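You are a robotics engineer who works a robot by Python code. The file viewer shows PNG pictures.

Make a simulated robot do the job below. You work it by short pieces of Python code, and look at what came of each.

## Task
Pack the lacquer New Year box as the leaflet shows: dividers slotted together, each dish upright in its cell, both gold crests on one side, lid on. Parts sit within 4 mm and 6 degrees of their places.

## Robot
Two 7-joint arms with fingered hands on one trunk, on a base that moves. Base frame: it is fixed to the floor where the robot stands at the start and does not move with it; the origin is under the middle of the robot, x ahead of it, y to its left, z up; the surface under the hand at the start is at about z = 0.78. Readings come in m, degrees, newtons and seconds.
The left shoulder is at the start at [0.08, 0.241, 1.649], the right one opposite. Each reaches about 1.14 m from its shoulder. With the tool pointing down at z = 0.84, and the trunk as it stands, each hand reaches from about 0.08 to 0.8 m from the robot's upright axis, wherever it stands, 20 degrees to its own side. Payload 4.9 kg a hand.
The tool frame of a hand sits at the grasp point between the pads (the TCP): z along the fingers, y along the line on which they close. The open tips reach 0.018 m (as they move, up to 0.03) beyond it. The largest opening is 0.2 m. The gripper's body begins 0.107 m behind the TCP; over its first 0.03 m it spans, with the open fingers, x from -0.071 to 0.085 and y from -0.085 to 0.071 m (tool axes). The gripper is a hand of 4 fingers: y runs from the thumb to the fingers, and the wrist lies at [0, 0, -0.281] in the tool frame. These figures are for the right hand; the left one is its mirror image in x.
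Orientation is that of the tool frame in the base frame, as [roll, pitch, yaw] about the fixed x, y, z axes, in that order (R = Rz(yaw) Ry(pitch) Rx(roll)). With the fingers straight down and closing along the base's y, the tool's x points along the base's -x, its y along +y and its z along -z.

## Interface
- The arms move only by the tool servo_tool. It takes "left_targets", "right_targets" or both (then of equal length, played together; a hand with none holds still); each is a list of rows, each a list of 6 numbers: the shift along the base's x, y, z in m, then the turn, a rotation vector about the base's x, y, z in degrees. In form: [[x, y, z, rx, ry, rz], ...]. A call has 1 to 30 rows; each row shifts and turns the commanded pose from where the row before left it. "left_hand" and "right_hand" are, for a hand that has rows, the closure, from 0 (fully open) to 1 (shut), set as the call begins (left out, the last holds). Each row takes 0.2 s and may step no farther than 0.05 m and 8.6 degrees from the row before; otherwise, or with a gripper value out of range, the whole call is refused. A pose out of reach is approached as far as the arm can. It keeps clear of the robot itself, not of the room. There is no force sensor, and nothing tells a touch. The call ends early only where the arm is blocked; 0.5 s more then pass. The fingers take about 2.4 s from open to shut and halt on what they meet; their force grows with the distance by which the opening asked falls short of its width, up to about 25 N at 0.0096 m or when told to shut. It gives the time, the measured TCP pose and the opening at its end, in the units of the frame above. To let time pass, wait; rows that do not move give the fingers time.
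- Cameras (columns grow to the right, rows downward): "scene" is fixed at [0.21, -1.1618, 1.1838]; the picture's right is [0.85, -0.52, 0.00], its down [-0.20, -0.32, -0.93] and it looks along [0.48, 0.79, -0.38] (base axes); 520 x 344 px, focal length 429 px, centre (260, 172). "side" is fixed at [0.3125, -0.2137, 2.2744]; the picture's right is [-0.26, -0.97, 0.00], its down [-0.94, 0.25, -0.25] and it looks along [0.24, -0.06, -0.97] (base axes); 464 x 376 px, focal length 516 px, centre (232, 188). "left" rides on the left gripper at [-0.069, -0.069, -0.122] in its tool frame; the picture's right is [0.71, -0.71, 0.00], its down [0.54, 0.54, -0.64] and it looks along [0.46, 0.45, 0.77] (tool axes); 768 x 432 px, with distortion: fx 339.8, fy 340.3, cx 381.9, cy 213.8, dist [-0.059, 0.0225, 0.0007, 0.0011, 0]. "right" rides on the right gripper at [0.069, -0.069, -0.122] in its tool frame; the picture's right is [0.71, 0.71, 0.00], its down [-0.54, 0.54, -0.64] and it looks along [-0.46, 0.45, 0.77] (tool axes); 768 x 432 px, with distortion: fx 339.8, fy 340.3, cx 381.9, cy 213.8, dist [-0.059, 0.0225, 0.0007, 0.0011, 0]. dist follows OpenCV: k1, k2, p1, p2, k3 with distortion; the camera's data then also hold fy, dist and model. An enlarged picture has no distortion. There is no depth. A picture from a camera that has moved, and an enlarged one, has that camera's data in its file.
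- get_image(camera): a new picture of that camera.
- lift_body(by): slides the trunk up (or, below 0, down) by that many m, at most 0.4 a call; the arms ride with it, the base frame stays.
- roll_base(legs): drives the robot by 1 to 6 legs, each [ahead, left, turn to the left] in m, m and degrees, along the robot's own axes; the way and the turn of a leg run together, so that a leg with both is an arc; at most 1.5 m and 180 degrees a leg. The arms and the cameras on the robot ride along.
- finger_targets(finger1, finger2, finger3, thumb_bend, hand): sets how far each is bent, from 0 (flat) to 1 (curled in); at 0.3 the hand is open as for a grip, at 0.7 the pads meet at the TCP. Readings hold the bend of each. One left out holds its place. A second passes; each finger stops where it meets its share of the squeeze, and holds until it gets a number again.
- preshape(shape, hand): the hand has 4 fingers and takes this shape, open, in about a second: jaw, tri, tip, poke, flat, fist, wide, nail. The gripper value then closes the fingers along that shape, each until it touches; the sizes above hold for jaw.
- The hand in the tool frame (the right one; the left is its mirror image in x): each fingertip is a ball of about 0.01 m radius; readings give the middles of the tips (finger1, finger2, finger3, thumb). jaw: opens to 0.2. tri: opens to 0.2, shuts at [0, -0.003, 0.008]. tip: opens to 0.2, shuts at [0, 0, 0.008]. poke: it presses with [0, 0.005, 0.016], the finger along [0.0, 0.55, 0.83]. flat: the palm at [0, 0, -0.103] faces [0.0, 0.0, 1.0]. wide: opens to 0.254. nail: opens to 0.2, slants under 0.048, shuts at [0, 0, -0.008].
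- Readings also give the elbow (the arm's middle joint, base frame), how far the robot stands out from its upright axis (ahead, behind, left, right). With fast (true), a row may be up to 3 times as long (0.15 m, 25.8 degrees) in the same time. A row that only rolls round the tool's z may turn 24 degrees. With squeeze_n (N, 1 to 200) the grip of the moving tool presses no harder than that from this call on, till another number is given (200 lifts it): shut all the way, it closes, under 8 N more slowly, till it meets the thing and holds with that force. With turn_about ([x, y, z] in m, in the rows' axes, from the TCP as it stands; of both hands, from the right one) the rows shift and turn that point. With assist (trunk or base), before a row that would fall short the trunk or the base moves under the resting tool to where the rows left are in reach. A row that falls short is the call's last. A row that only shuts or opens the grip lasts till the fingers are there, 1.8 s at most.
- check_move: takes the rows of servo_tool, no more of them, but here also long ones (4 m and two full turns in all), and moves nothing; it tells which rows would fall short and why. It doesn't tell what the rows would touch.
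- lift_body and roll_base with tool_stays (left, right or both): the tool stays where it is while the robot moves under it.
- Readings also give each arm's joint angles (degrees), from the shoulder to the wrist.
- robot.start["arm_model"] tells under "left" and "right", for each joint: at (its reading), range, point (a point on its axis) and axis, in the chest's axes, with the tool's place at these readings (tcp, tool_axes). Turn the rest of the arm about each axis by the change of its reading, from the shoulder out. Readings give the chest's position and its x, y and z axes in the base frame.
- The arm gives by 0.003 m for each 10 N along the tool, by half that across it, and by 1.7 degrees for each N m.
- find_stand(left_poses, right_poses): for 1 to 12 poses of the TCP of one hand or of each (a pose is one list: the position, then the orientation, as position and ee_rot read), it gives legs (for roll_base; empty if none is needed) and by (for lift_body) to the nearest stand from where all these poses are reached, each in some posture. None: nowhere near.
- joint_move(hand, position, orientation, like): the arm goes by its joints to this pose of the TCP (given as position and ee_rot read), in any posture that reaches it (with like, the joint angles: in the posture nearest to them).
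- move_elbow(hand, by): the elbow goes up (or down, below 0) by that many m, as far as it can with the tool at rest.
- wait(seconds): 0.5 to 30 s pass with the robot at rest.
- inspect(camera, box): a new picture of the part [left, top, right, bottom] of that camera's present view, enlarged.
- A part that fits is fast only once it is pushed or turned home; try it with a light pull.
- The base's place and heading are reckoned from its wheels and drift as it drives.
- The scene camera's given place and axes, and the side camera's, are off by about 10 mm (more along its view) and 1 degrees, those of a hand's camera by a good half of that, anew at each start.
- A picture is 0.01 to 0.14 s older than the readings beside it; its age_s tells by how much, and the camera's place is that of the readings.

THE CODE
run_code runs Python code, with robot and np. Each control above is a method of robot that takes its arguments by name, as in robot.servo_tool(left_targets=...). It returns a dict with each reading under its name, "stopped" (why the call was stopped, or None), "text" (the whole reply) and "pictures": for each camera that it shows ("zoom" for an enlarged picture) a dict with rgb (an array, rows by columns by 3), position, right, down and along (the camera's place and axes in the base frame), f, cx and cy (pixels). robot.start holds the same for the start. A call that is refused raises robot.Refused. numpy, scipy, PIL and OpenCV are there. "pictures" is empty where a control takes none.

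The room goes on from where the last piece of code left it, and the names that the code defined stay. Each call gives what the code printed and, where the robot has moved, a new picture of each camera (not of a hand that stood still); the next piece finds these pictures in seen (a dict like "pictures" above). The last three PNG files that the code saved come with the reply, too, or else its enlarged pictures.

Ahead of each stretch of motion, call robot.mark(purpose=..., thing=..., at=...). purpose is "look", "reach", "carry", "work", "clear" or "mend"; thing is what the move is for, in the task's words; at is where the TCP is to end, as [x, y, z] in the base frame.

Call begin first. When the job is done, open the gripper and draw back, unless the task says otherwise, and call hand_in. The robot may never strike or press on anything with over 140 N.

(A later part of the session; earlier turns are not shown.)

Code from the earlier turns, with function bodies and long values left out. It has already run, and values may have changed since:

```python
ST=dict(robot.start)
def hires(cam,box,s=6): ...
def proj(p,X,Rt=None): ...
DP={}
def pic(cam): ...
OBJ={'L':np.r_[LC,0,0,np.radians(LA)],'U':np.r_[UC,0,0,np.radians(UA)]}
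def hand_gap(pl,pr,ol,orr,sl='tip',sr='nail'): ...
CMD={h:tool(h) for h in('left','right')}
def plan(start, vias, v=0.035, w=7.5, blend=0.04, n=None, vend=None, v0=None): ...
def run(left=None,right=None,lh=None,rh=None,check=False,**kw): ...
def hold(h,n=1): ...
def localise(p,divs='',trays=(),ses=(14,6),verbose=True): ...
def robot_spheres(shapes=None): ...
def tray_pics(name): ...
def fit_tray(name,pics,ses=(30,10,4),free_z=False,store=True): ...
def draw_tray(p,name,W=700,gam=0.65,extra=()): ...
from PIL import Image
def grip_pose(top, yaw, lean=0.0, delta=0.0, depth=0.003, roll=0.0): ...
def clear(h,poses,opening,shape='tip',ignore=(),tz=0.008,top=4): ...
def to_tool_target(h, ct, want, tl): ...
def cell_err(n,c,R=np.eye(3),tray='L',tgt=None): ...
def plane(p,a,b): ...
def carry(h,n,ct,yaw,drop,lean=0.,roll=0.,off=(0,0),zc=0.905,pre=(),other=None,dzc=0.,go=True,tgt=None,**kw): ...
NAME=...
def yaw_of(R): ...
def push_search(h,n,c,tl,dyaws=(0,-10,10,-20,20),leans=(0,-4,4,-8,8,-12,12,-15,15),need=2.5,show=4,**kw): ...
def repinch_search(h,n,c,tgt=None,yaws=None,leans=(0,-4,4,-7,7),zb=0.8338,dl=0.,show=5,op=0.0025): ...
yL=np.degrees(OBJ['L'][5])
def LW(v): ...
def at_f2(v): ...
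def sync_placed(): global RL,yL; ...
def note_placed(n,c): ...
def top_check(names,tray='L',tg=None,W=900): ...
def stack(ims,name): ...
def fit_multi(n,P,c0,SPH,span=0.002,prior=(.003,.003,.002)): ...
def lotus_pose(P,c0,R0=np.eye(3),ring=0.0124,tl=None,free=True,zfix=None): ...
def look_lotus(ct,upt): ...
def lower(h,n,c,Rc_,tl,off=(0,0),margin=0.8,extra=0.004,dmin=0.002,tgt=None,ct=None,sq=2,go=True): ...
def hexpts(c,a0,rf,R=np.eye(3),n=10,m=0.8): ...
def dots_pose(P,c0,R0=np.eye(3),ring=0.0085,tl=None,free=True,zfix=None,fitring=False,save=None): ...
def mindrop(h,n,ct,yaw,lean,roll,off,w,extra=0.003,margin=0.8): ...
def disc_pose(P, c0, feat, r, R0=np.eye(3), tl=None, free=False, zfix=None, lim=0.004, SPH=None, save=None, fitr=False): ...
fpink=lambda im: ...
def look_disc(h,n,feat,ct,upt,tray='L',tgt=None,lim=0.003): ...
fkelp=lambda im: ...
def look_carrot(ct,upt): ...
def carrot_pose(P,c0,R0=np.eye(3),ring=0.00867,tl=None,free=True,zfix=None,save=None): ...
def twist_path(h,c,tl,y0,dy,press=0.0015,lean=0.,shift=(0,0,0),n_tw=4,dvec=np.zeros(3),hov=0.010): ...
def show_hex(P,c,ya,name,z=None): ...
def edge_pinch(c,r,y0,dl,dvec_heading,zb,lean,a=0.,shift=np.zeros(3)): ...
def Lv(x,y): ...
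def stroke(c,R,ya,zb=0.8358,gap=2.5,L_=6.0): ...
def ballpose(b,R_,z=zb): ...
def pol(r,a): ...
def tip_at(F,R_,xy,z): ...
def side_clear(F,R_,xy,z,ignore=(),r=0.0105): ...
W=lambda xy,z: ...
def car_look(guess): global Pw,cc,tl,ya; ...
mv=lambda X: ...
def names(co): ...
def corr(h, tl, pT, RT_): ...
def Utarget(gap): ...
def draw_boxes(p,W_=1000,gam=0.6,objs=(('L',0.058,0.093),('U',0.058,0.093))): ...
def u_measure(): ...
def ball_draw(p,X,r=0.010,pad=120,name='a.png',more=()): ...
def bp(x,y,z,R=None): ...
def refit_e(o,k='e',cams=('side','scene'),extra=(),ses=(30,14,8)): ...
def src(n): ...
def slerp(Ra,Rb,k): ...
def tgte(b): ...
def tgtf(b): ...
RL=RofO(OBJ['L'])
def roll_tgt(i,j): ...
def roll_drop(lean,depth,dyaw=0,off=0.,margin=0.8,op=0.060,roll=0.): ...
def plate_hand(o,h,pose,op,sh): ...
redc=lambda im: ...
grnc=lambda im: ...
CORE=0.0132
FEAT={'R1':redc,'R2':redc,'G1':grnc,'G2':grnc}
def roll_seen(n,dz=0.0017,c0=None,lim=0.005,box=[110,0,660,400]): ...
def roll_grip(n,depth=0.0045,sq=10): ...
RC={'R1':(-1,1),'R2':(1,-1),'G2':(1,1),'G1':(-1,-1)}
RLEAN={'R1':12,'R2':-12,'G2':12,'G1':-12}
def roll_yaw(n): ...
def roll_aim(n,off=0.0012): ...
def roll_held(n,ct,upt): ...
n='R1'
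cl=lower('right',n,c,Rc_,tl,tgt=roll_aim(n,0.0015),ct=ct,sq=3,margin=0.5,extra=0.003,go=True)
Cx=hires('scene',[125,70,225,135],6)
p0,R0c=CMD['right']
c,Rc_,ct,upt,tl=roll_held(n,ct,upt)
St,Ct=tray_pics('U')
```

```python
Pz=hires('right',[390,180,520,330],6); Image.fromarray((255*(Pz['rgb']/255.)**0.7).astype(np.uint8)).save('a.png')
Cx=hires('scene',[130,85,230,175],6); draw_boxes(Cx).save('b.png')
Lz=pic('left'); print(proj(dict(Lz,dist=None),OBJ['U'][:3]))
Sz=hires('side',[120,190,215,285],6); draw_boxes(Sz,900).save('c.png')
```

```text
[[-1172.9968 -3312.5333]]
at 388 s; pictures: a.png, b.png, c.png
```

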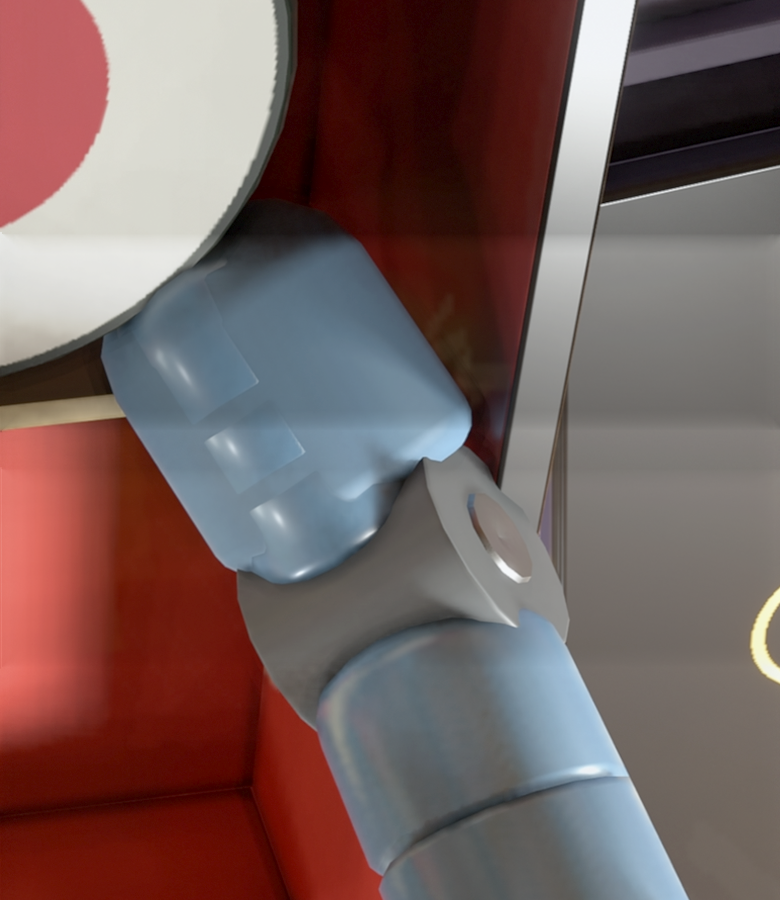

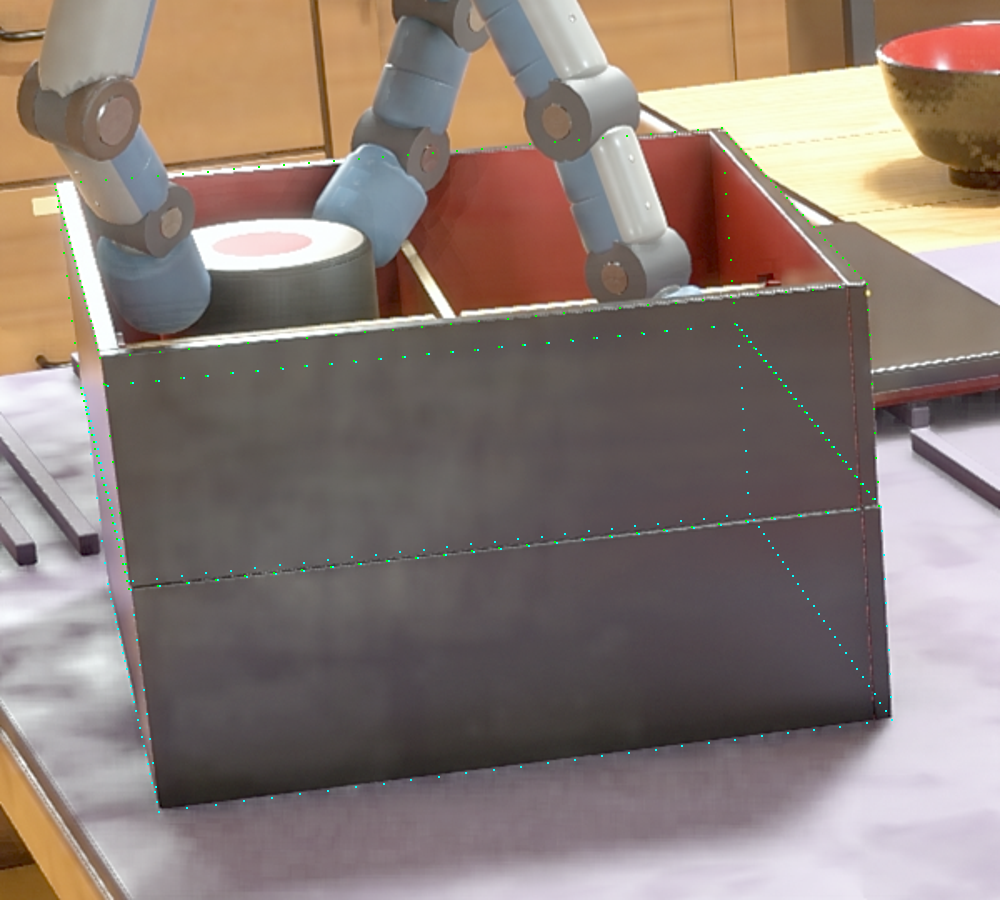

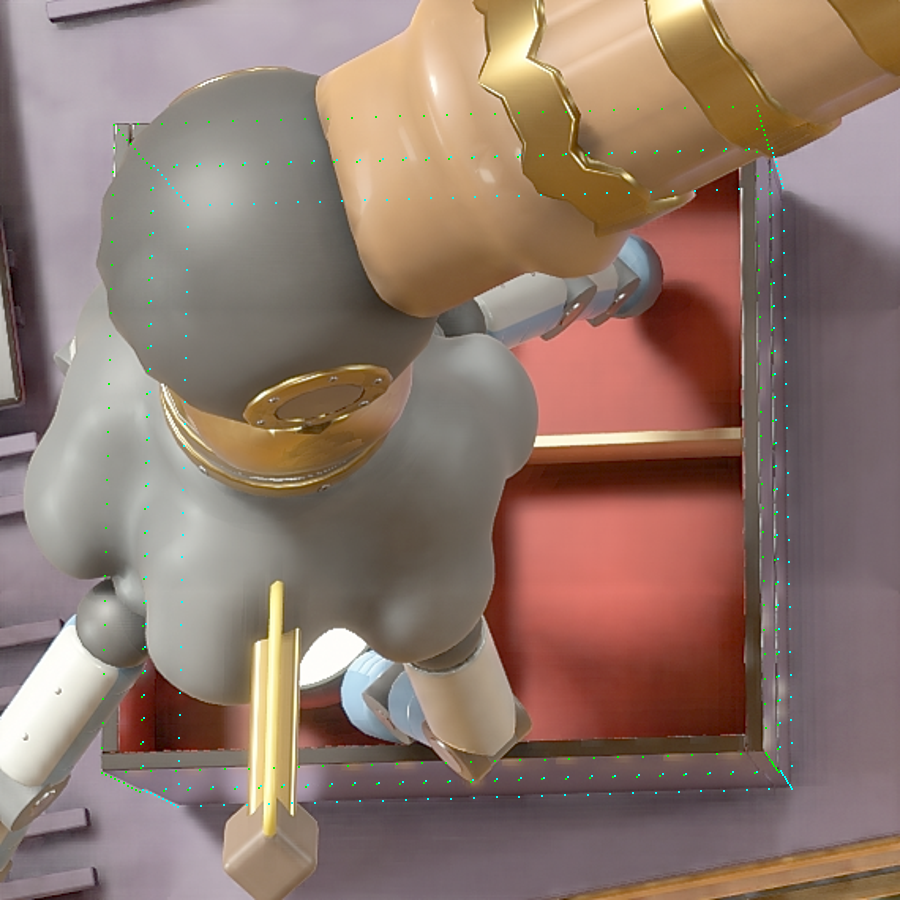

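```python
p0,R0c=CMD['right']
run(right=plan(CMD['right'],[(p0+RL@np.array([0.0,0.0008,0.007]),R0c)],v=0.004,n=2,vend=0.001))
St,Ct=tray_pics('U'); fit_tray('U',[St,Ct]); c,Rc_,ct,upt,tl=roll_held(n,ct,upt)
```

```text
right t=389.0 [ 0.5518 -0.0473  0.9072] err mm [3.2 0.9 1.5] deg [-0.03  0.3  -0.03] open 0.0533 q [17.4, 67.0, -121.9, 99.1, 65.7, -54.6, 60.7] chest z 1.5699
   tips [[0.1329, 0.0011, -0.0027], [0.001, 0.0369, 0.0091], [-0.1323, -0.0004, -0.002], [-0.0003, -0.0357, 0.0081]] [0.15, 0.59, 0.15, 0.59]
tray U [ 0.5807 -0.1001  0.9038] moved mm [ 0.02 -0.01 -0.02] deg 0.01 [('si-x', 0.2), ('si+y', 0.2), ('sc+x', 0.5), ('sc-y', 0.1), ('sc-x', 0.4), ('sc+y', 0.2)]
dl [-1.3  0.3 -1. ] [ 0.01  0.01 -0.03] n 3 res 0.13 0.2
disc 120 inl 120 moved [ 0.   1.4 -0.1  0.3  0.6] r 13.2 in tool [ 0.9 -0.5  4.7] up [ 0.196  0.007 -0.981]
disc 120 inl 120 moved [-0.   0.   0.  -0.1 -0. ] r 13.2 in tool [ 0.9 -0.5  4.7] up [ 0.197  0.007 -0.98 ]
disc 101 inl 97 moved [-0.1  0.   0.1  0.6 -0. ] r 26.5 in tool [ 1.  -0.5  4.6] up [ 0.188  0.002 -0.982]
R1 top off [ 0.7  1.  15.2] bottom off [-0.   1.5 15.2]
R1 top off [ 0.8  1.  15.1] bottom off [ 0.2  1.1 15.1]
at 389 s; pictures: scene, right, side, z1.png, z2.png
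```

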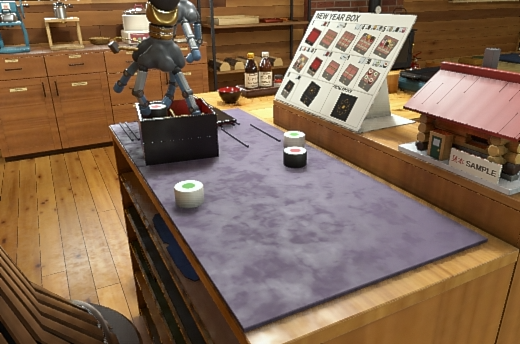

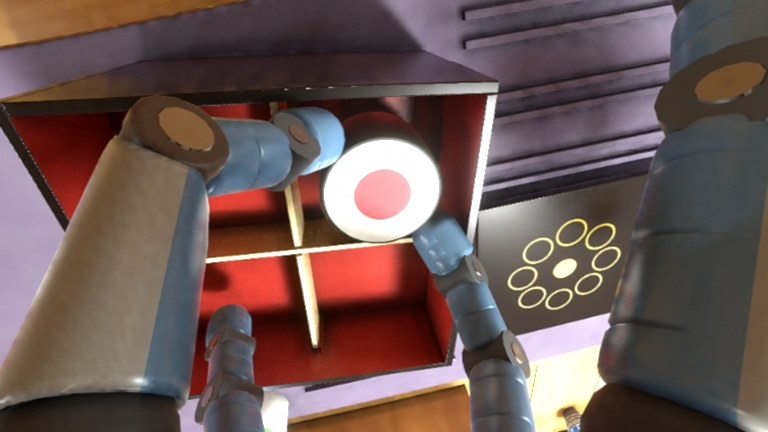

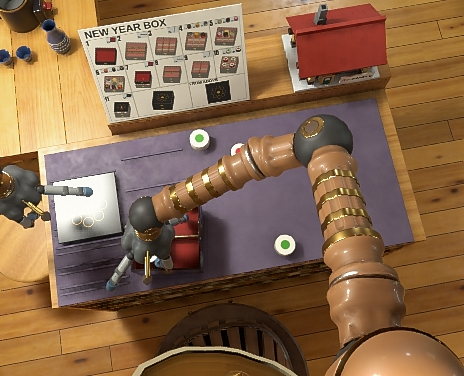

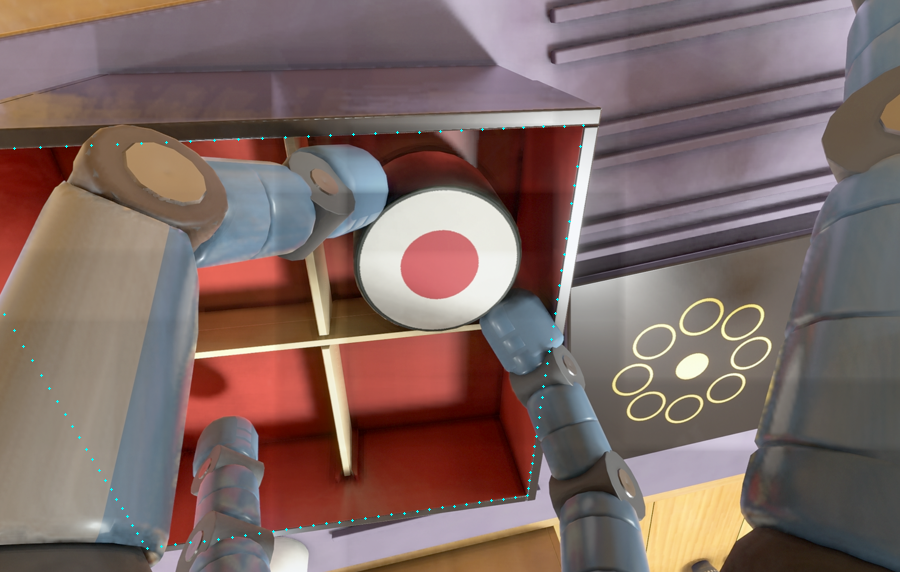

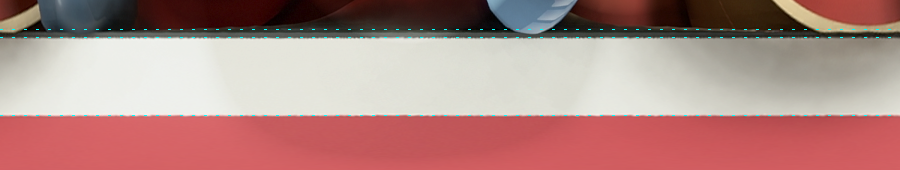

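```python
def roll_placed(n,c0=None):
    St,Ct=tray_pics('U'); fit_tray('U',[St,Ct]); t=roll_tgt(*RC[n])
    P=hires('right',[60,0,720,420],3); SPH=robot_spheres(); tl=localise(P,trays=['U'],ses=(20,8,4)); c=t.copy() if c0 is None else c0
    for lim in (0.006,0.003): c,R0=disc_pose(P,c,FEAT[n],CORE,tl=tl,SPH=SPH,lim=lim,free=True)
    cell_err(n,c,R0,'L',t); c,R0=disc_pose(P,c,FEAT[n],CORE,tl=tl,SPH=SPH,lim=0.003,zfix=t[2],fitr=True); cell_err(n,c,R0,'L',t)
    draw_tray(P,'U',W=900).save('z1.png'); DP[n]=c.copy(); return c,tl
robot.mark(purpose='clear',thing='red roll',at=(CMD['right'][0]+[0,0,0.06]).tolist())
run(right=hold('right'),rh=0.705)
c,tl=roll_placed(n)
```

```text
right t=390.1 [ 0.5519 -0.0475  0.9075] err mm [3.3 0.7 1.8] deg [-0.03  0.29 -0.04] open 0.058 q [17.4, 67.0, -121.9, 99.1, 65.8, -54.6, 60.7] chest z 1.5699
   tips [[0.1417, 0.0004, -0.0102], [0.0008, 0.0389, 0.0089], [-0.1425, 0.0011, -0.01], [0.0001, -0.0385, 0.008]] [0.0, 0.58, 0.0, 0.58]
tray U [ 0.5807 -0.1002  0.9037] moved mm [-0.   -0.07 -0.02] deg -0.01 [('si-x', 0.5), ('si+y', 0.3), ('sc+x', 0.5), ('sc-y', 0.1), ('sc-x', 0.3), ('sc+y', 0.4)]
dl [-1.3  0.3 -1. ] [ 0.01  0.01 -0.04] n 3 res 0.13 0.2
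disc 120 inl 120 moved [3.2 3.4 1.1 0.2 0. ] r 13.2 in tool [-0.8  2.8 18.9] up [ 0.207 -0.006 -0.978]
disc 120 inl 120 moved [-0.  -0.   0.1  0.1  0. ] r 13.2 in tool [-0.8  2.8 18.8] up [ 0.209 -0.005 -0.978]
R1 top off [2.3 4.  1.2] bottom off [2.3 4.1 1.2]
disc 120 inl 120 moved [ 0.6  0.  -1.2  0.   0. ] r 13.3 in tool [-1.3  3.3 19.9] up [ 0.21  -0.005 -0.978]
R1 top off [2.9 4.2 0. ] bottom off [2.9 4.2 0. ]
at 390 s; pictures: scene, right, side, z1.png
```

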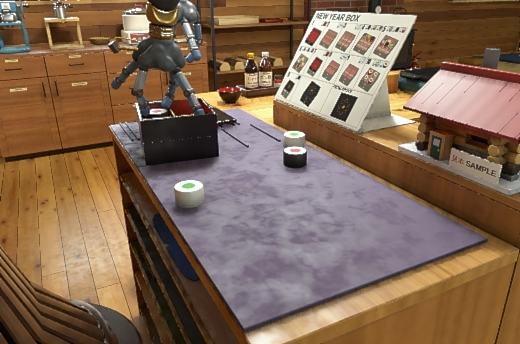

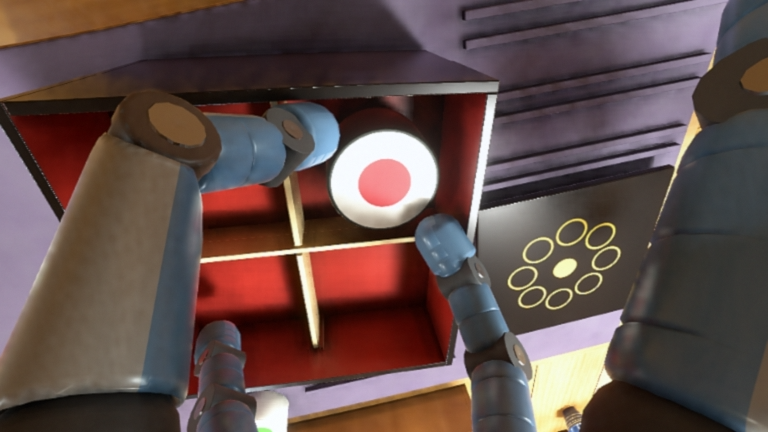

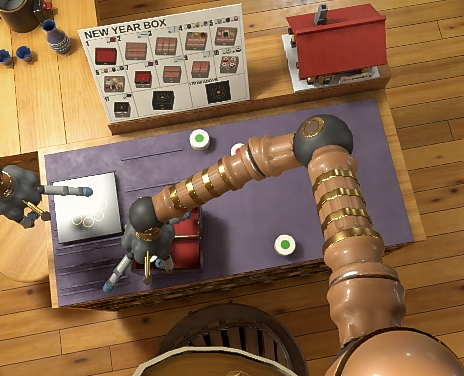

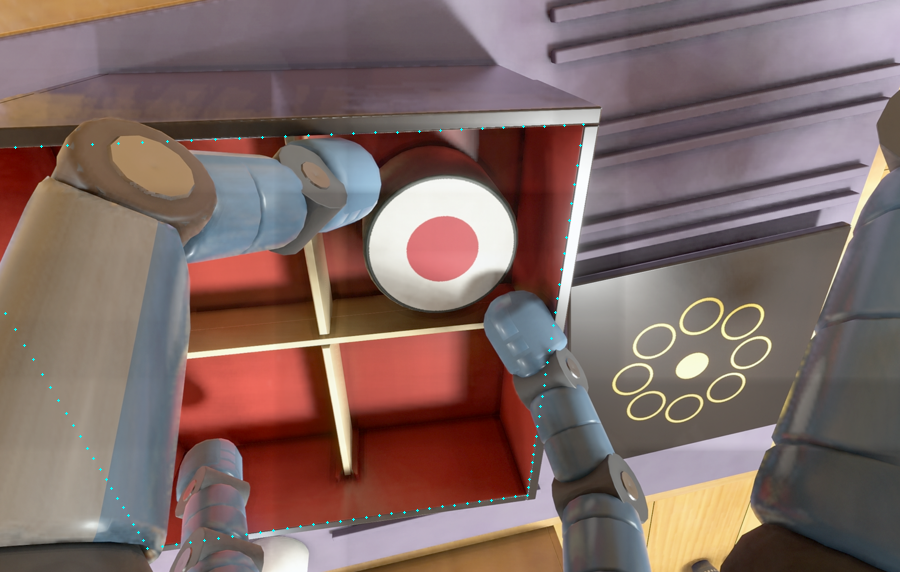

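```python
def tip_cell(n,tl,F):
    return ((tl[0]+tl[1]@F-roll_tgt(*RC[n]))@RL*1000).round(1)
F2=np.array(ST['right_fingertips'][1]); TH=np.array(ST['right_fingertips'][3])
f0=tip_cell(n,tl,F2); print(f0,tip_cell(n,tl,TH))
p0,R0c=CMD['right']
def fpos(x,y,z): return (p0+RL@(np.array([x,y,z])-f0)*1e-3,R0c)
robot.mark(purpose='mend',thing='red roll',at=fpos(28.0,19.6,5.5)[0].tolist())
run(right=plan(CMD['right'],[fpos(32.0,24.3,8.5),fpos(31.8,23.7,5.5),fpos(28.6,19.9,5.5)],v=0.003,blend=0.001,v0=0.002,vend=0.001))
c,tl=roll_placed(n,c); print(tip_cell(n,tl,np.array(ST['right_fingertips'][1])))
```

```text
[28.3 29.2 11. ] [-25.9 -26.1  12.1]
right t=391.5 [ 0.5487 -0.0565  0.9019] err mm [2.  0.8 1.6] deg [-0.11  0.12 -0.04] open 0.0598 q [18.5, 66.6, -122.7, 99.6, 64.9, -54.3, 60.6] chest z 1.5699
   tips [[0.144, -0.0001, -0.0105], [0.0001, 0.0398, 0.0079], [-0.1459, 0.0, -0.0128], [0.0001, -0.0385, 0.008]] [0.0, 0.58, 0.0, 0.58]
tray U [ 0.5807 -0.1     0.9037] moved mm [ 0.02  0.13 -0.01] deg -0.05 [('si-x', 0.2), ('si+y', 0.5), ('sc+x', 0.5), ('sc-y', 0.2), ('sc-x', 0.2), ('sc+y', 0.3)]
dl [-0.3  0.5 -0.9] [ 0.08  0.04 -0.09] n 3 res 0.04 0.1
disc 120 inl 120 moved [-3.6 -2.1  0.7 -0.1  0. ] r 13.2 in tool [ 6.2  5.5 15.1] up [ 0.21  -0.001 -0.978]
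disc 120 inl 120 moved [ 0.   0.  -0.  -0.1 -0.1] r 13.2 in tool [ 6.2  5.5 15.1] up [ 0.211 -0.003 -0.978]
R1 top off [-0.1  1.2  0.7] bottom off [-0.   1.2  0.7]
disc 120 inl 120 moved [ 0.4  0.1 -0.7 -0.  -0. ] r 13.27 in tool [ 5.9  5.9 15.7] up [ 0.209 -0.003 -0.978]
R1 top off [0.3 1.4 0. ] bottom off [0.3 1.4 0. ]
[29.5 20.1  6.4]
at 392 s; pictures: scene, right, side, z1.png
```

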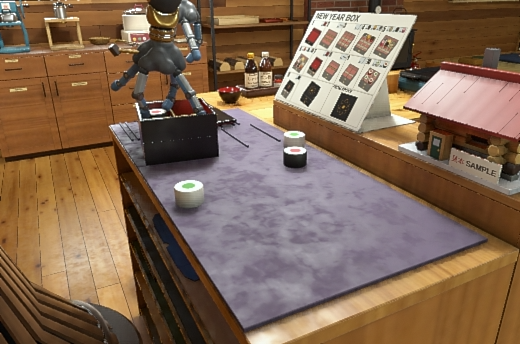

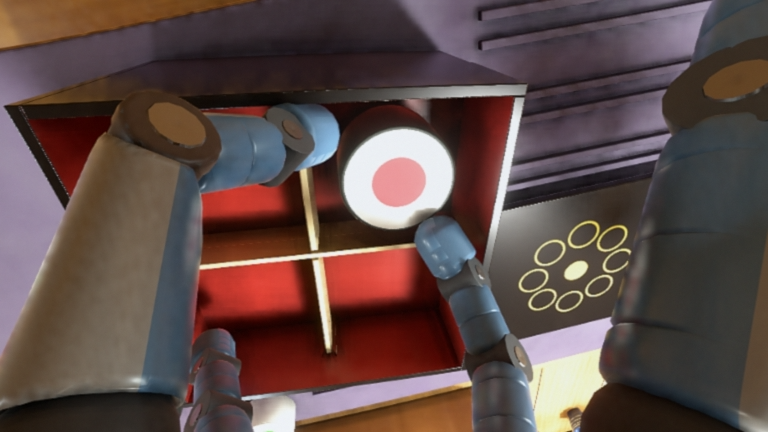

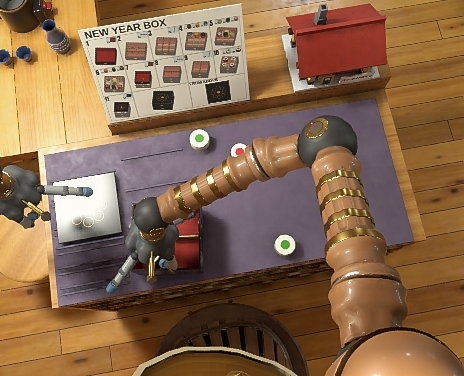

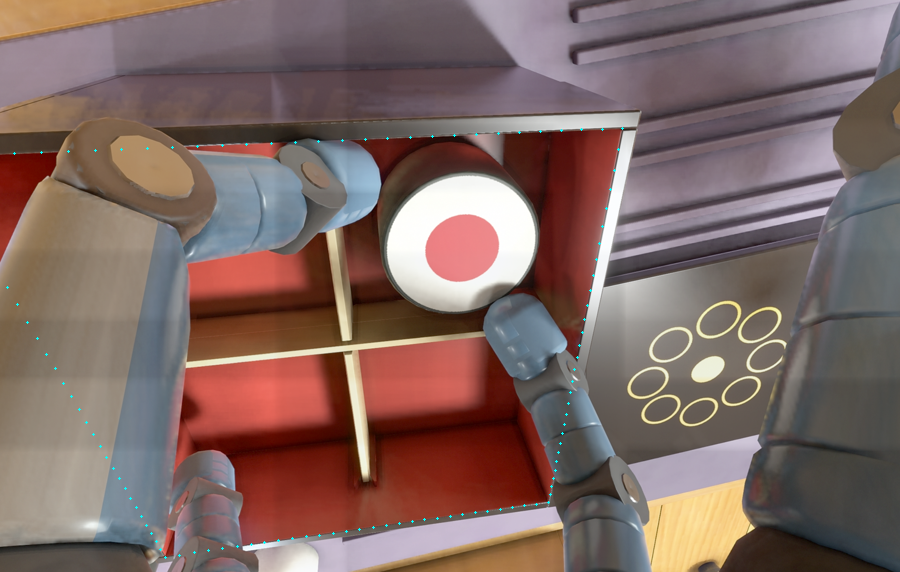

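```python
RLEAN.update({'R2':0,'G1':0})
def roll_yaw(n):
    i,j=RC[n]; a=np.degrees(np.arctan2(-j,-i))+yL+(90 if RLEAN[n]>0 else -90); return (a+180)%360-180
def roll_go(n,yaw,go=True,zc=0.95,**kw):
    GP=grip_pose(DP[n],yaw,RLEAN[n],0.,0.0045); hov=(GP[0]+[0,0,0.03],GP[1]); p0,R0c=CMD['right']
    tr=plan(CMD['right'],[(np.r_[p0[:2],zc+0.012],R0c),(np.r_[hov[0][:2],zc],GP[1]),hov],v=0.042,w=7.5,blend=0.028,vend=0.004)
    print(len(tr),clear('right',tr[1:],0.06,'tip',ignore=('mat',)),clear('right',[GP],0.07,'tip',ignore=(n,)),min(hand_gap(CMD['left'],b,0.2,0.06,'jaw','tip')[0] for b in tr))
    if go:
        robot.mark(purpose='reach',thing=NAME[n],at=GP[0].tolist()); run(right=tr,**kw)
    else: run(right=tr,check=True)
def roll_grip(n,depth=0.0045,sq=10,cl=0.65):
    ct,tl,P=roll_seen(n); up=np.array([0,0,1.])@tl[1]; want=depth*up+[0,0,0.008]
    g=to_tool_target('right',ct,want,tl); p0,R0c=CMD['right']; d=g[0]-p0; print('move',(d*1000).round(1))
    run(right=plan(CMD['right'],[(p0+[d[0],d[1],d[2]*0.5],R0c),g],v=0.012,v0=0.004,blend=0.006,vend=0.002),rh=cl)
    ct,tl,P=roll_seen(n); e=ct-want; print('err',(e*1000).round(1))
    if abs(e[0])<0.0015 and abs(e[1])<0.003 and abs(e[2])<0.002:
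        run(right=hold('right'),rh=1.0,squeeze_n=sq)
        ct,tl,P=roll_seen(n)
    Image.fromarray(P['rgb']).resize((1100,800)).save('a.png')
    return ct,np.array([0,0,1.])@tl[1]
print({k:round(roll_yaw(k),1) for k in RC})
roll_go('R2',31.4,go=False)
```

```text
{'R1': np.float64(31.4), 'R2': np.float64(31.4), 'G2': np.float64(-58.6), 'G1': np.float64(-58.6)}
16 [('U', 12.6, 'f2', 0), ('R2', 17.4, 'f1', 14), ('R1', 29.9, 'f1', 0), ('in5', 35.8, 'f3', 0)] [('mat', 20.7, 'f1', 0), ('G2', 43.1, 'f1', 0), ('ledge', 46.1, 'f2', 0), ('L', 54.1, 'f0', 0)] 135.8
every row is in reach
right fingertips at the last pose, as now bent (base frame): [[0.71, -0.24, 0.87], [0.82, -0.343, 0.851], [0.861, -0.488, 0.872], [0.752, -0.384, 0.851]]
at 392 s; pictures: scene, side
```

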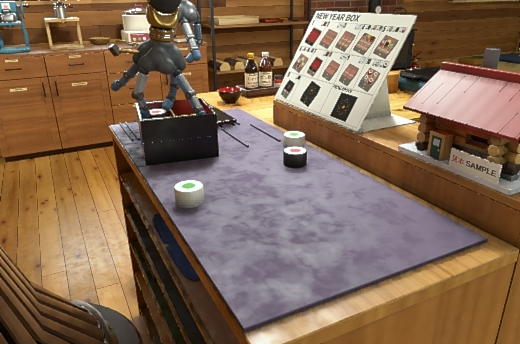

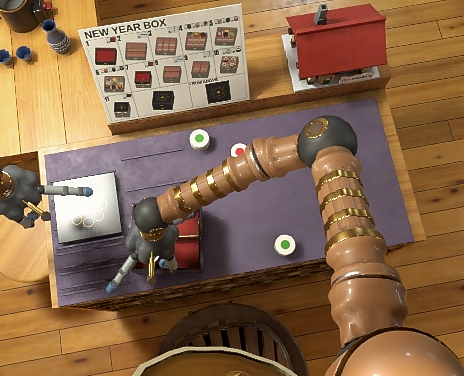

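```python
n='R2'; roll_go(n,31.4,zc=0.957)
St,Ct=tray_pics('U'); fit_tray('U',[St,Ct])
ct,upt=roll_grip(n)
```

```text
16 [('U', 13.3, 'f2', 0), ('R2', 17.4, 'f1', 14), ('R1', 31.2, 'f1', 0), ('in5', 37.1, 'f3', 0)] [('mat', 20.7, 'f1', 0), ('G2', 43.1, 'f1', 0), ('ledge', 46.1, 'f2', 0), ('L', 54.1, 'f0', 0)] 135.7
right t=395.2 [ 0.7849 -0.3625  0.8601] err mm [1.9 0.5 2.6] deg [-0.01 -0.14 -0.23] open 0.0601 q [33.5, 72.0, -126.4, 74.5, 78.8, -50.9, 19.9] chest z 1.5693
   tips [[0.143, 0.0, -0.011], [0.0001, 0.0398, 0.0079], [-0.1459, 0.0, -0.0128], [0.0001, -0.0385, 0.008]] [0.0, 0.58, 0.0, 0.58]
tray U [ 0.5808 -0.1     0.9038] moved mm [0.12 0.07 0.02] deg -0.0 [('si+x', 0.3), ('si-y', 0.6), ('si-x', 0.2), ('si+y', 0.5), ('sc+x', 0.5), ('sc-y', 0.3), ('sc-x', 0.3), ('sc+y', 0.5)]
disc 120 inl 120 moved [-0.6 -1.6  0.  -0.  -0. ] r 13.21 in tool [-0.3 -3.3 34.4] up [-0.001  0.002 -1.   ]
move [ -2.6  -2.  -30.9]
right t=396.5 [ 0.7833 -0.3643  0.8282] err mm [2.9 0.8 1.6] deg [-0.01 -0.21 -0.3 ] open 0.0709 q [32.3, 69.4, -127.4, 70.3, 79.0, -48.9, 18.1] chest z 1.5695
   tips [[0.143, 0.0, -0.011], [0.0, 0.0444, 0.0081], [-0.1459, 0.0, -0.0128], [0.0, -0.0454, 0.0084]] [0.0, 0.56, 0.0, 0.56]
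disc 120 inl 120 moved [-0.9 -0.8  0.  -0.  -0. ] r 13.12 in tool [ 0.9 -0.8  2.4] up [-0.002  0.003 -1.   ]
err [ 1.  -0.8 -1.1]
right t=398.0 [ 0.7822 -0.3654  0.8275] err mm [ 1.8 -0.4  1. ] deg [ 0.05 -0.27 -0.32] open 0.0555 q [32.3, 69.3, -127.4, 70.2, 79.0, -48.8, 18.2] chest z 1.5695
   tips [[0.1347, 0.0, -0.005], [-0.0003, 0.0371, 0.0067], [-0.1349, -0.0002, -0.0046], [-0.0003, -0.0349, 0.0077]] [0.13, 0.59, 0.13, 0.59]
disc 120 inl 120 moved [-1.6 -1.4  0.   0.  -0. ] r 13.13 in tool [ 1.2 -0.2  1.8] up [-0.002  0.004 -1.   ]
at 398 s; pictures: scene, right, side, a.png
```

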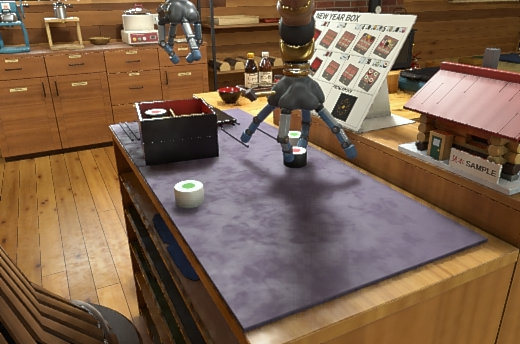

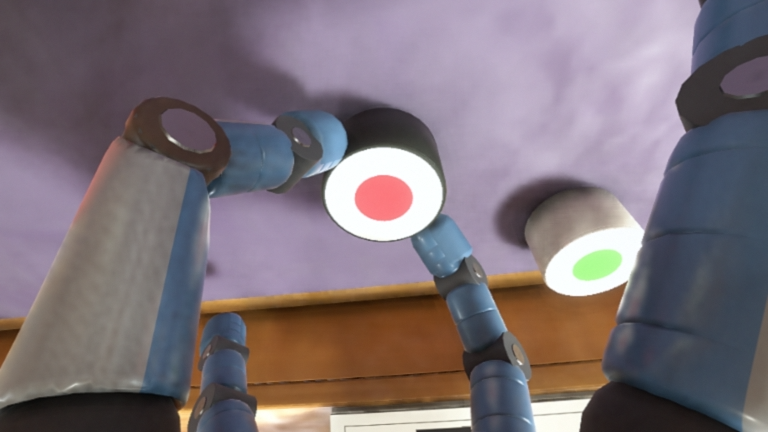

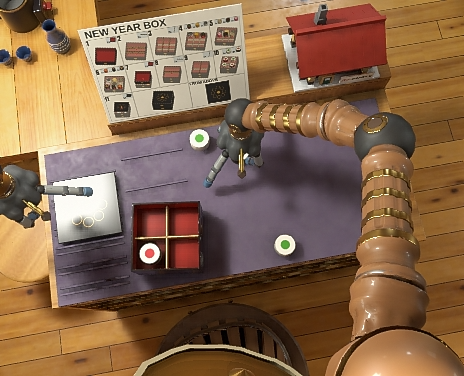

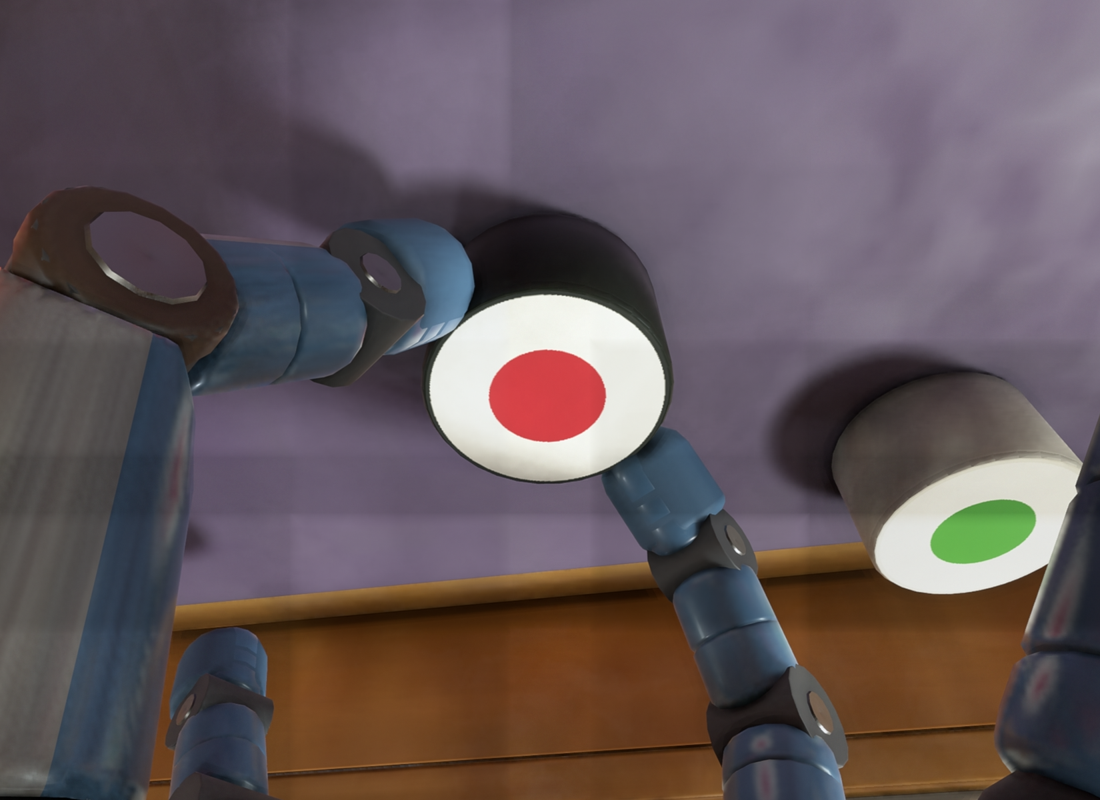

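```python
ct=ct+np.array([-0.0003,0.0003,0.0008])
tr=carry('right',n,ct,roll_yaw(n),0.027,lean=RLEAN[n],zc=0.964,tgt=roll_aim(n),go=True,squeeze_n=5)
St,Ct=tray_pics('U'); fit_tray('U',[St,Ct]); c,Rc_,ct,upt,tl=roll_held(n,ct,upt)
print(tip_cell(n,tl,np.array(ST['right_fingertips'][1])),tip_cell(n,tl,np.array(ST['right_fingertips'][3])))
```

```text
15 [('U', 7.6, 'f3', 14), ('R1', 13.1, 'f0', 14), ('in5', 21.5, 'f1', 14), ('in6', 21.9, 'f3', 14)] [(12.8, 'in5', 14), (14.0, 'in6', 14), (16.4, 'U', 12)]
hands 155.9
right t=401.5 [ 0.6165 -0.1521  0.9202] err mm [3.3 1.3 3.9] deg [-0.01  0.16  0.11] open 0.0552 q [21.5, 73.9, -125.8, 101.2, 63.8, -60.1, 60.5] chest z 1.5707
   tips [[0.1207, 0.0002, 0.0038], [-0.0003, 0.0371, 0.0067], [-0.1206, 0.0004, 0.0045], [0.0002, -0.0345, 0.0083]] [0.23, 0.59, 0.22, 0.59]
tray U [ 0.5808 -0.1     0.9037] moved mm [-0.05 -0.03 -0.01] deg -0.04 [('si+x', 0.4), ('si-y', 0.7), ('si-x', 0.4), ('si+y', 0.5), ('sc+x', 0.5), ('sc-y', 0.4), ('sc-x', 0.4), ('sc+y', 0.4)]
dl [-1.1  0.2 -1.9] [ 0.04  0.04 -0.02] n 3 res 0.08 0.1
disc 120 inl 120 moved [-0.  -0.1 -0.7  0.6 -0.5] r 13.2 in tool [0.9 0.1 3.3] up [-0.006 -0.008 -1.   ]
disc 120 inl 120 moved [-0.   0.   0.   0.1 -0. ] r 13.2 in tool [0.9 0.1 3.3] up [-0.006 -0.009 -1.   ]
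disc 110 inl 105 moved [-0.1  0.1  0.2 -0.7 -0.4] r 26.5 in tool [1.  0.  3.1] up [ 0.007 -0.008 -1.   ]
R2 top off [ 0.6  2.8 28.4] bottom off [ 0.9  2.8 28.4]
R2 top off [ 0.8  2.8 28.2] bottom off [ 0.7  3.2 28.2]
[27.8 28.2 24.7] [-23.1 -22.2  23.3]
at 401 s; pictures: scene, right, side, z1.png, z2.png
```

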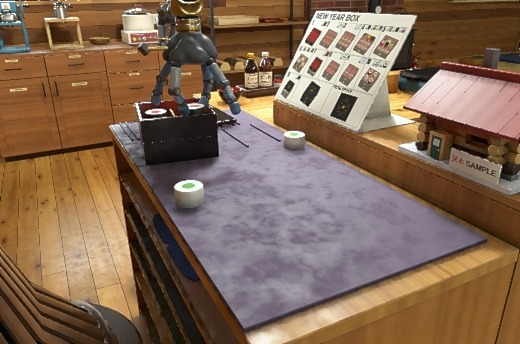

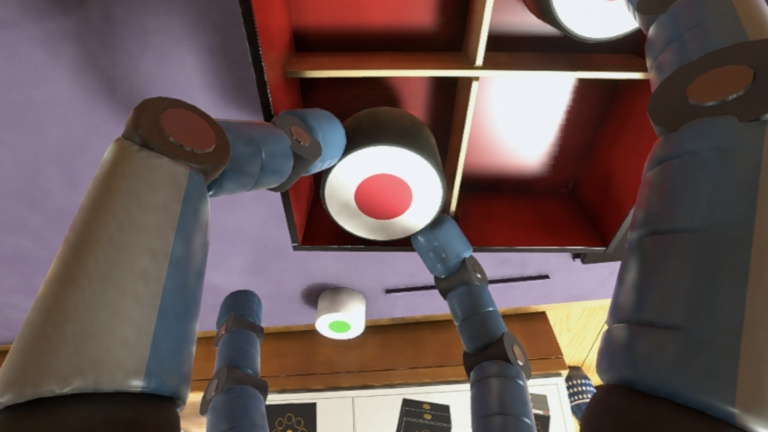

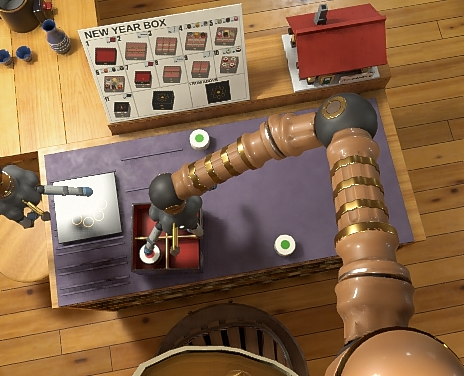

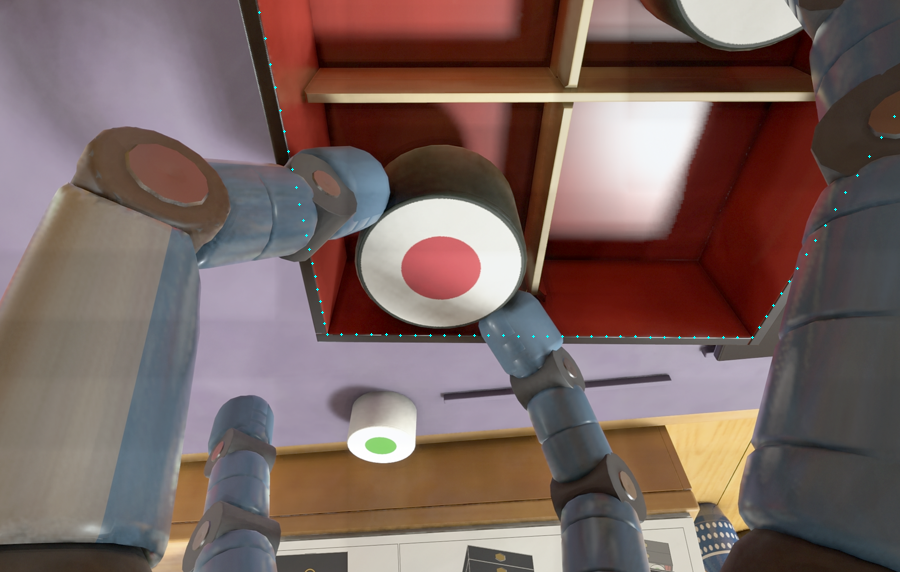

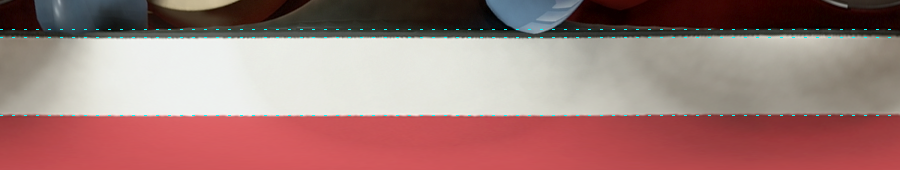

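```python
def roll_lower(n,c,off,drop,sq=2):
    p0,R0c=CMD['right']; d=roll_tgt(*RC[n])+RL@np.r_[off,drop]*1e-3-c; print((d*1000).round(1))
    run(right=plan(CMD['right'],[(p0+[d[0],d[1],d[2]*0.35],R0c),(p0+d,R0c)],v=0.005,blend=0.002,vend=0.0015),squeeze_n=sq)
roll_lower(n,c,(-1.5,0.2),16.5)
St,Ct=tray_pics('U'); fit_tray('U',[St,Ct]); c,Rc_,ct,upt,tl=roll_held(n,ct,upt)
print(tip_cell(n,tl,np.array(ST['right_fingertips'][1])),tip_cell(n,tl,np.array(ST['right_fingertips'][3])))
```

```text
[ -2.8  -2.  -11.7]
right t=402.7 [ 0.6124 -0.1547  0.9084] err mm [1.9 0.7 3.7] deg [0.07 0.12 0.06] open 0.0543 q [21.8, 72.8, -126.5, 100.4, 62.7, -59.5, 60.4] chest z 1.5705
   tips [[0.1353, -0.0004, -0.0047], [0.0002, 0.0382, 0.0073], [-0.1341, 0.0, -0.0044], [0.0008, -0.0355, 0.0074]] [0.13, 0.59, 0.13, 0.59]
tray U [ 0.5808 -0.1     0.9037] moved mm [-0.01  0.03 -0.04] deg 0.0 [('si+x', 0.4), ('si-y', 0.7), ('si-x', 0.4), ('si+y', 0.4), ('sc+x', 0.4), ('sc-y', 0.6), ('sc-x', 2.3), ('sc+y', 0.3)]
dl [-0.9  0.6 -1.4] [0.07 0.07 0.04] n 2 res 0.08 0.1
disc 120 inl 120 moved [ 0.4  0.2 -0.7 -0.8  0.3] r 13.2 in tool [0.9 0.5 4. ] up [ 0.004  0.004 -1.   ]
disc 120 inl 120 moved [ 0.  -0.  -0.  -0.  -0.1] r 13.2 in tool [0.9 0.5 4.1] up [ 0.004  0.003 -1.   ]
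disc 108 inl 104 moved [-0.2  0.1  0.4 -0.7 -0.2] r 26.5 in tool [1.1 0.4 3.7] up [ 0.017  0.005 -1.   ]
R2 top off [-2.4  0.2 16.4] bottom off [-2.2 -0.3 16.4]
R2 top off [-2.2  0.2 16. ] bottom off [-2.3  0.1 16. ]
[24.9 26.4 12.7] [-27.6 -25.4  12.8]
at 403 s; pictures: scene, right, side, z1.png, z2.png
```

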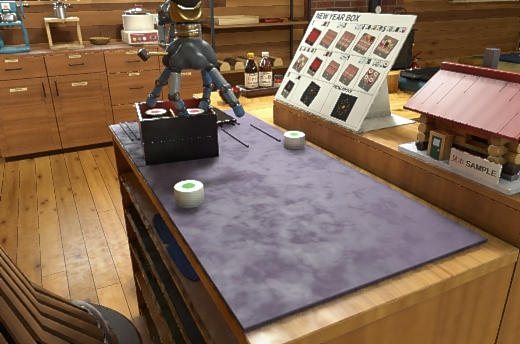

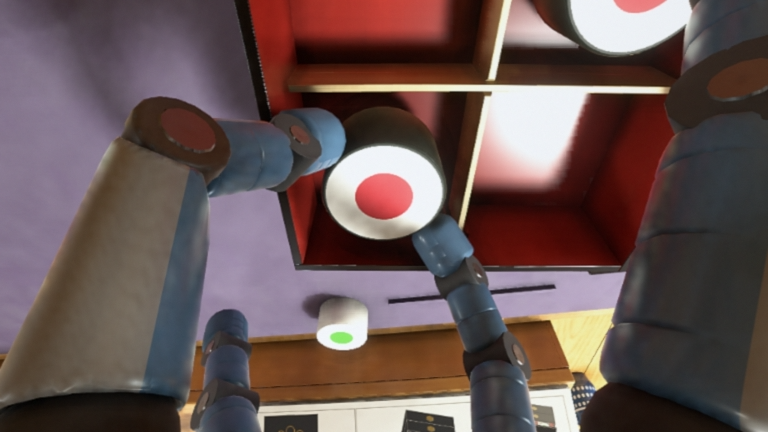

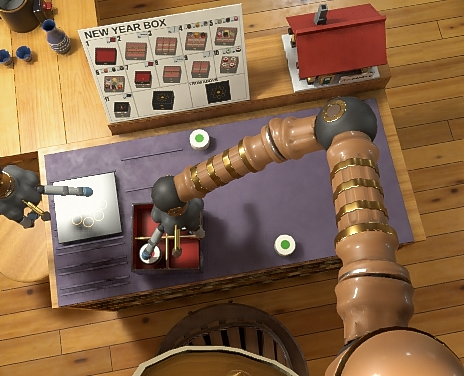

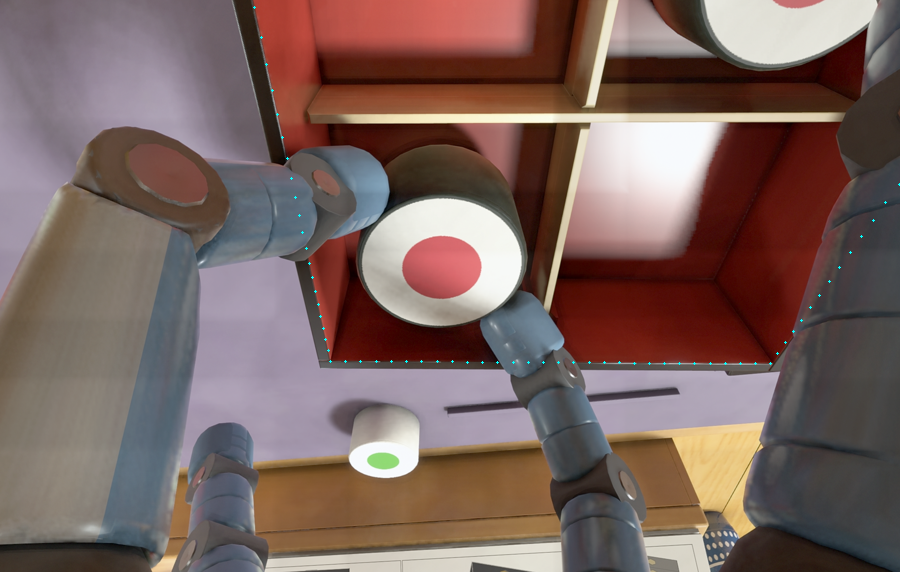

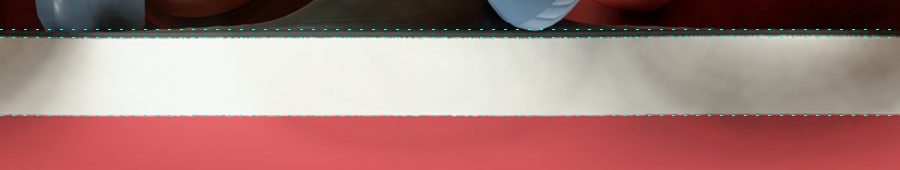

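```python
robot.mark(purpose='clear',thing='red roll',at=(CMD['right'][0]+[0,0,0.06]).tolist())
run(right=hold('right'),rh=0.70)
c,tl=roll_placed(n); print(tip_cell(n,tl,np.array(ST['right_fingertips'][1])),tip_cell(n,tl,np.array(ST['right_fingertips'][3])))
```

```text
right t=403.8 [ 0.6125 -0.1547  0.9088] err mm [2.1 0.7 4.1] deg [0.07 0.1  0.05] open 0.06 q [21.8, 72.9, -126.5, 100.5, 62.8, -59.5, 60.4] chest z 1.5705
   tips [[0.1436, 0.0009, -0.0105], [-0.0006, 0.0395, 0.008], [-0.144, 0.0008, -0.0122], [0.0009, -0.0406, 0.0078]] [0.0, 0.58, 0.0, 0.58]
tray U [ 0.5807 -0.1     0.9037] moved mm [-0.04 -0.02 -0.  ] deg -0.0 [('si+x', 0.4), ('si-y', 0.7), ('si-x', 0.5), ('si+y', 0.4), ('sc+x', 0.3), ('sc-y', 0.5), ('sc-x', 0.2), ('sc+y', 0.2)]
dl [-0.9  0.6 -1.5] [0.07 0.07 0.03] n 2 res 0.08 0.1
disc 120 inl 120 moved [-1.  -1.5  1.4  0.6  0. ] r 13.2 in tool [-1.6  0.2 19.1] up [-0.006 -0.007 -1.   ]
disc 120 inl 120 moved [ 0.  -0.  -0.1  0.7  0. ] r 13.2 in tool [-1.6  0.2 19.2] up [-0.006 -0.007 -1.   ]
R2 top off [-0.5 -1.7  1.3] bottom off [-0.6 -1.3  1.3]
disc 120 inl 119 moved [ 0.9 -0.2 -1.3  0.  -0. ] r 13.32 in tool [-2.3  0.9 20.5] up [ 0.004 -0.001 -1.   ]
R2 top off [ 0.4 -1.7  0. ] bottom off [ 0.4 -1.7  0. ]
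[26.5 26.8 12.4] [-31.1 -28.9  12.8]
at 404 s; pictures: scene, right, side, z1.png
```

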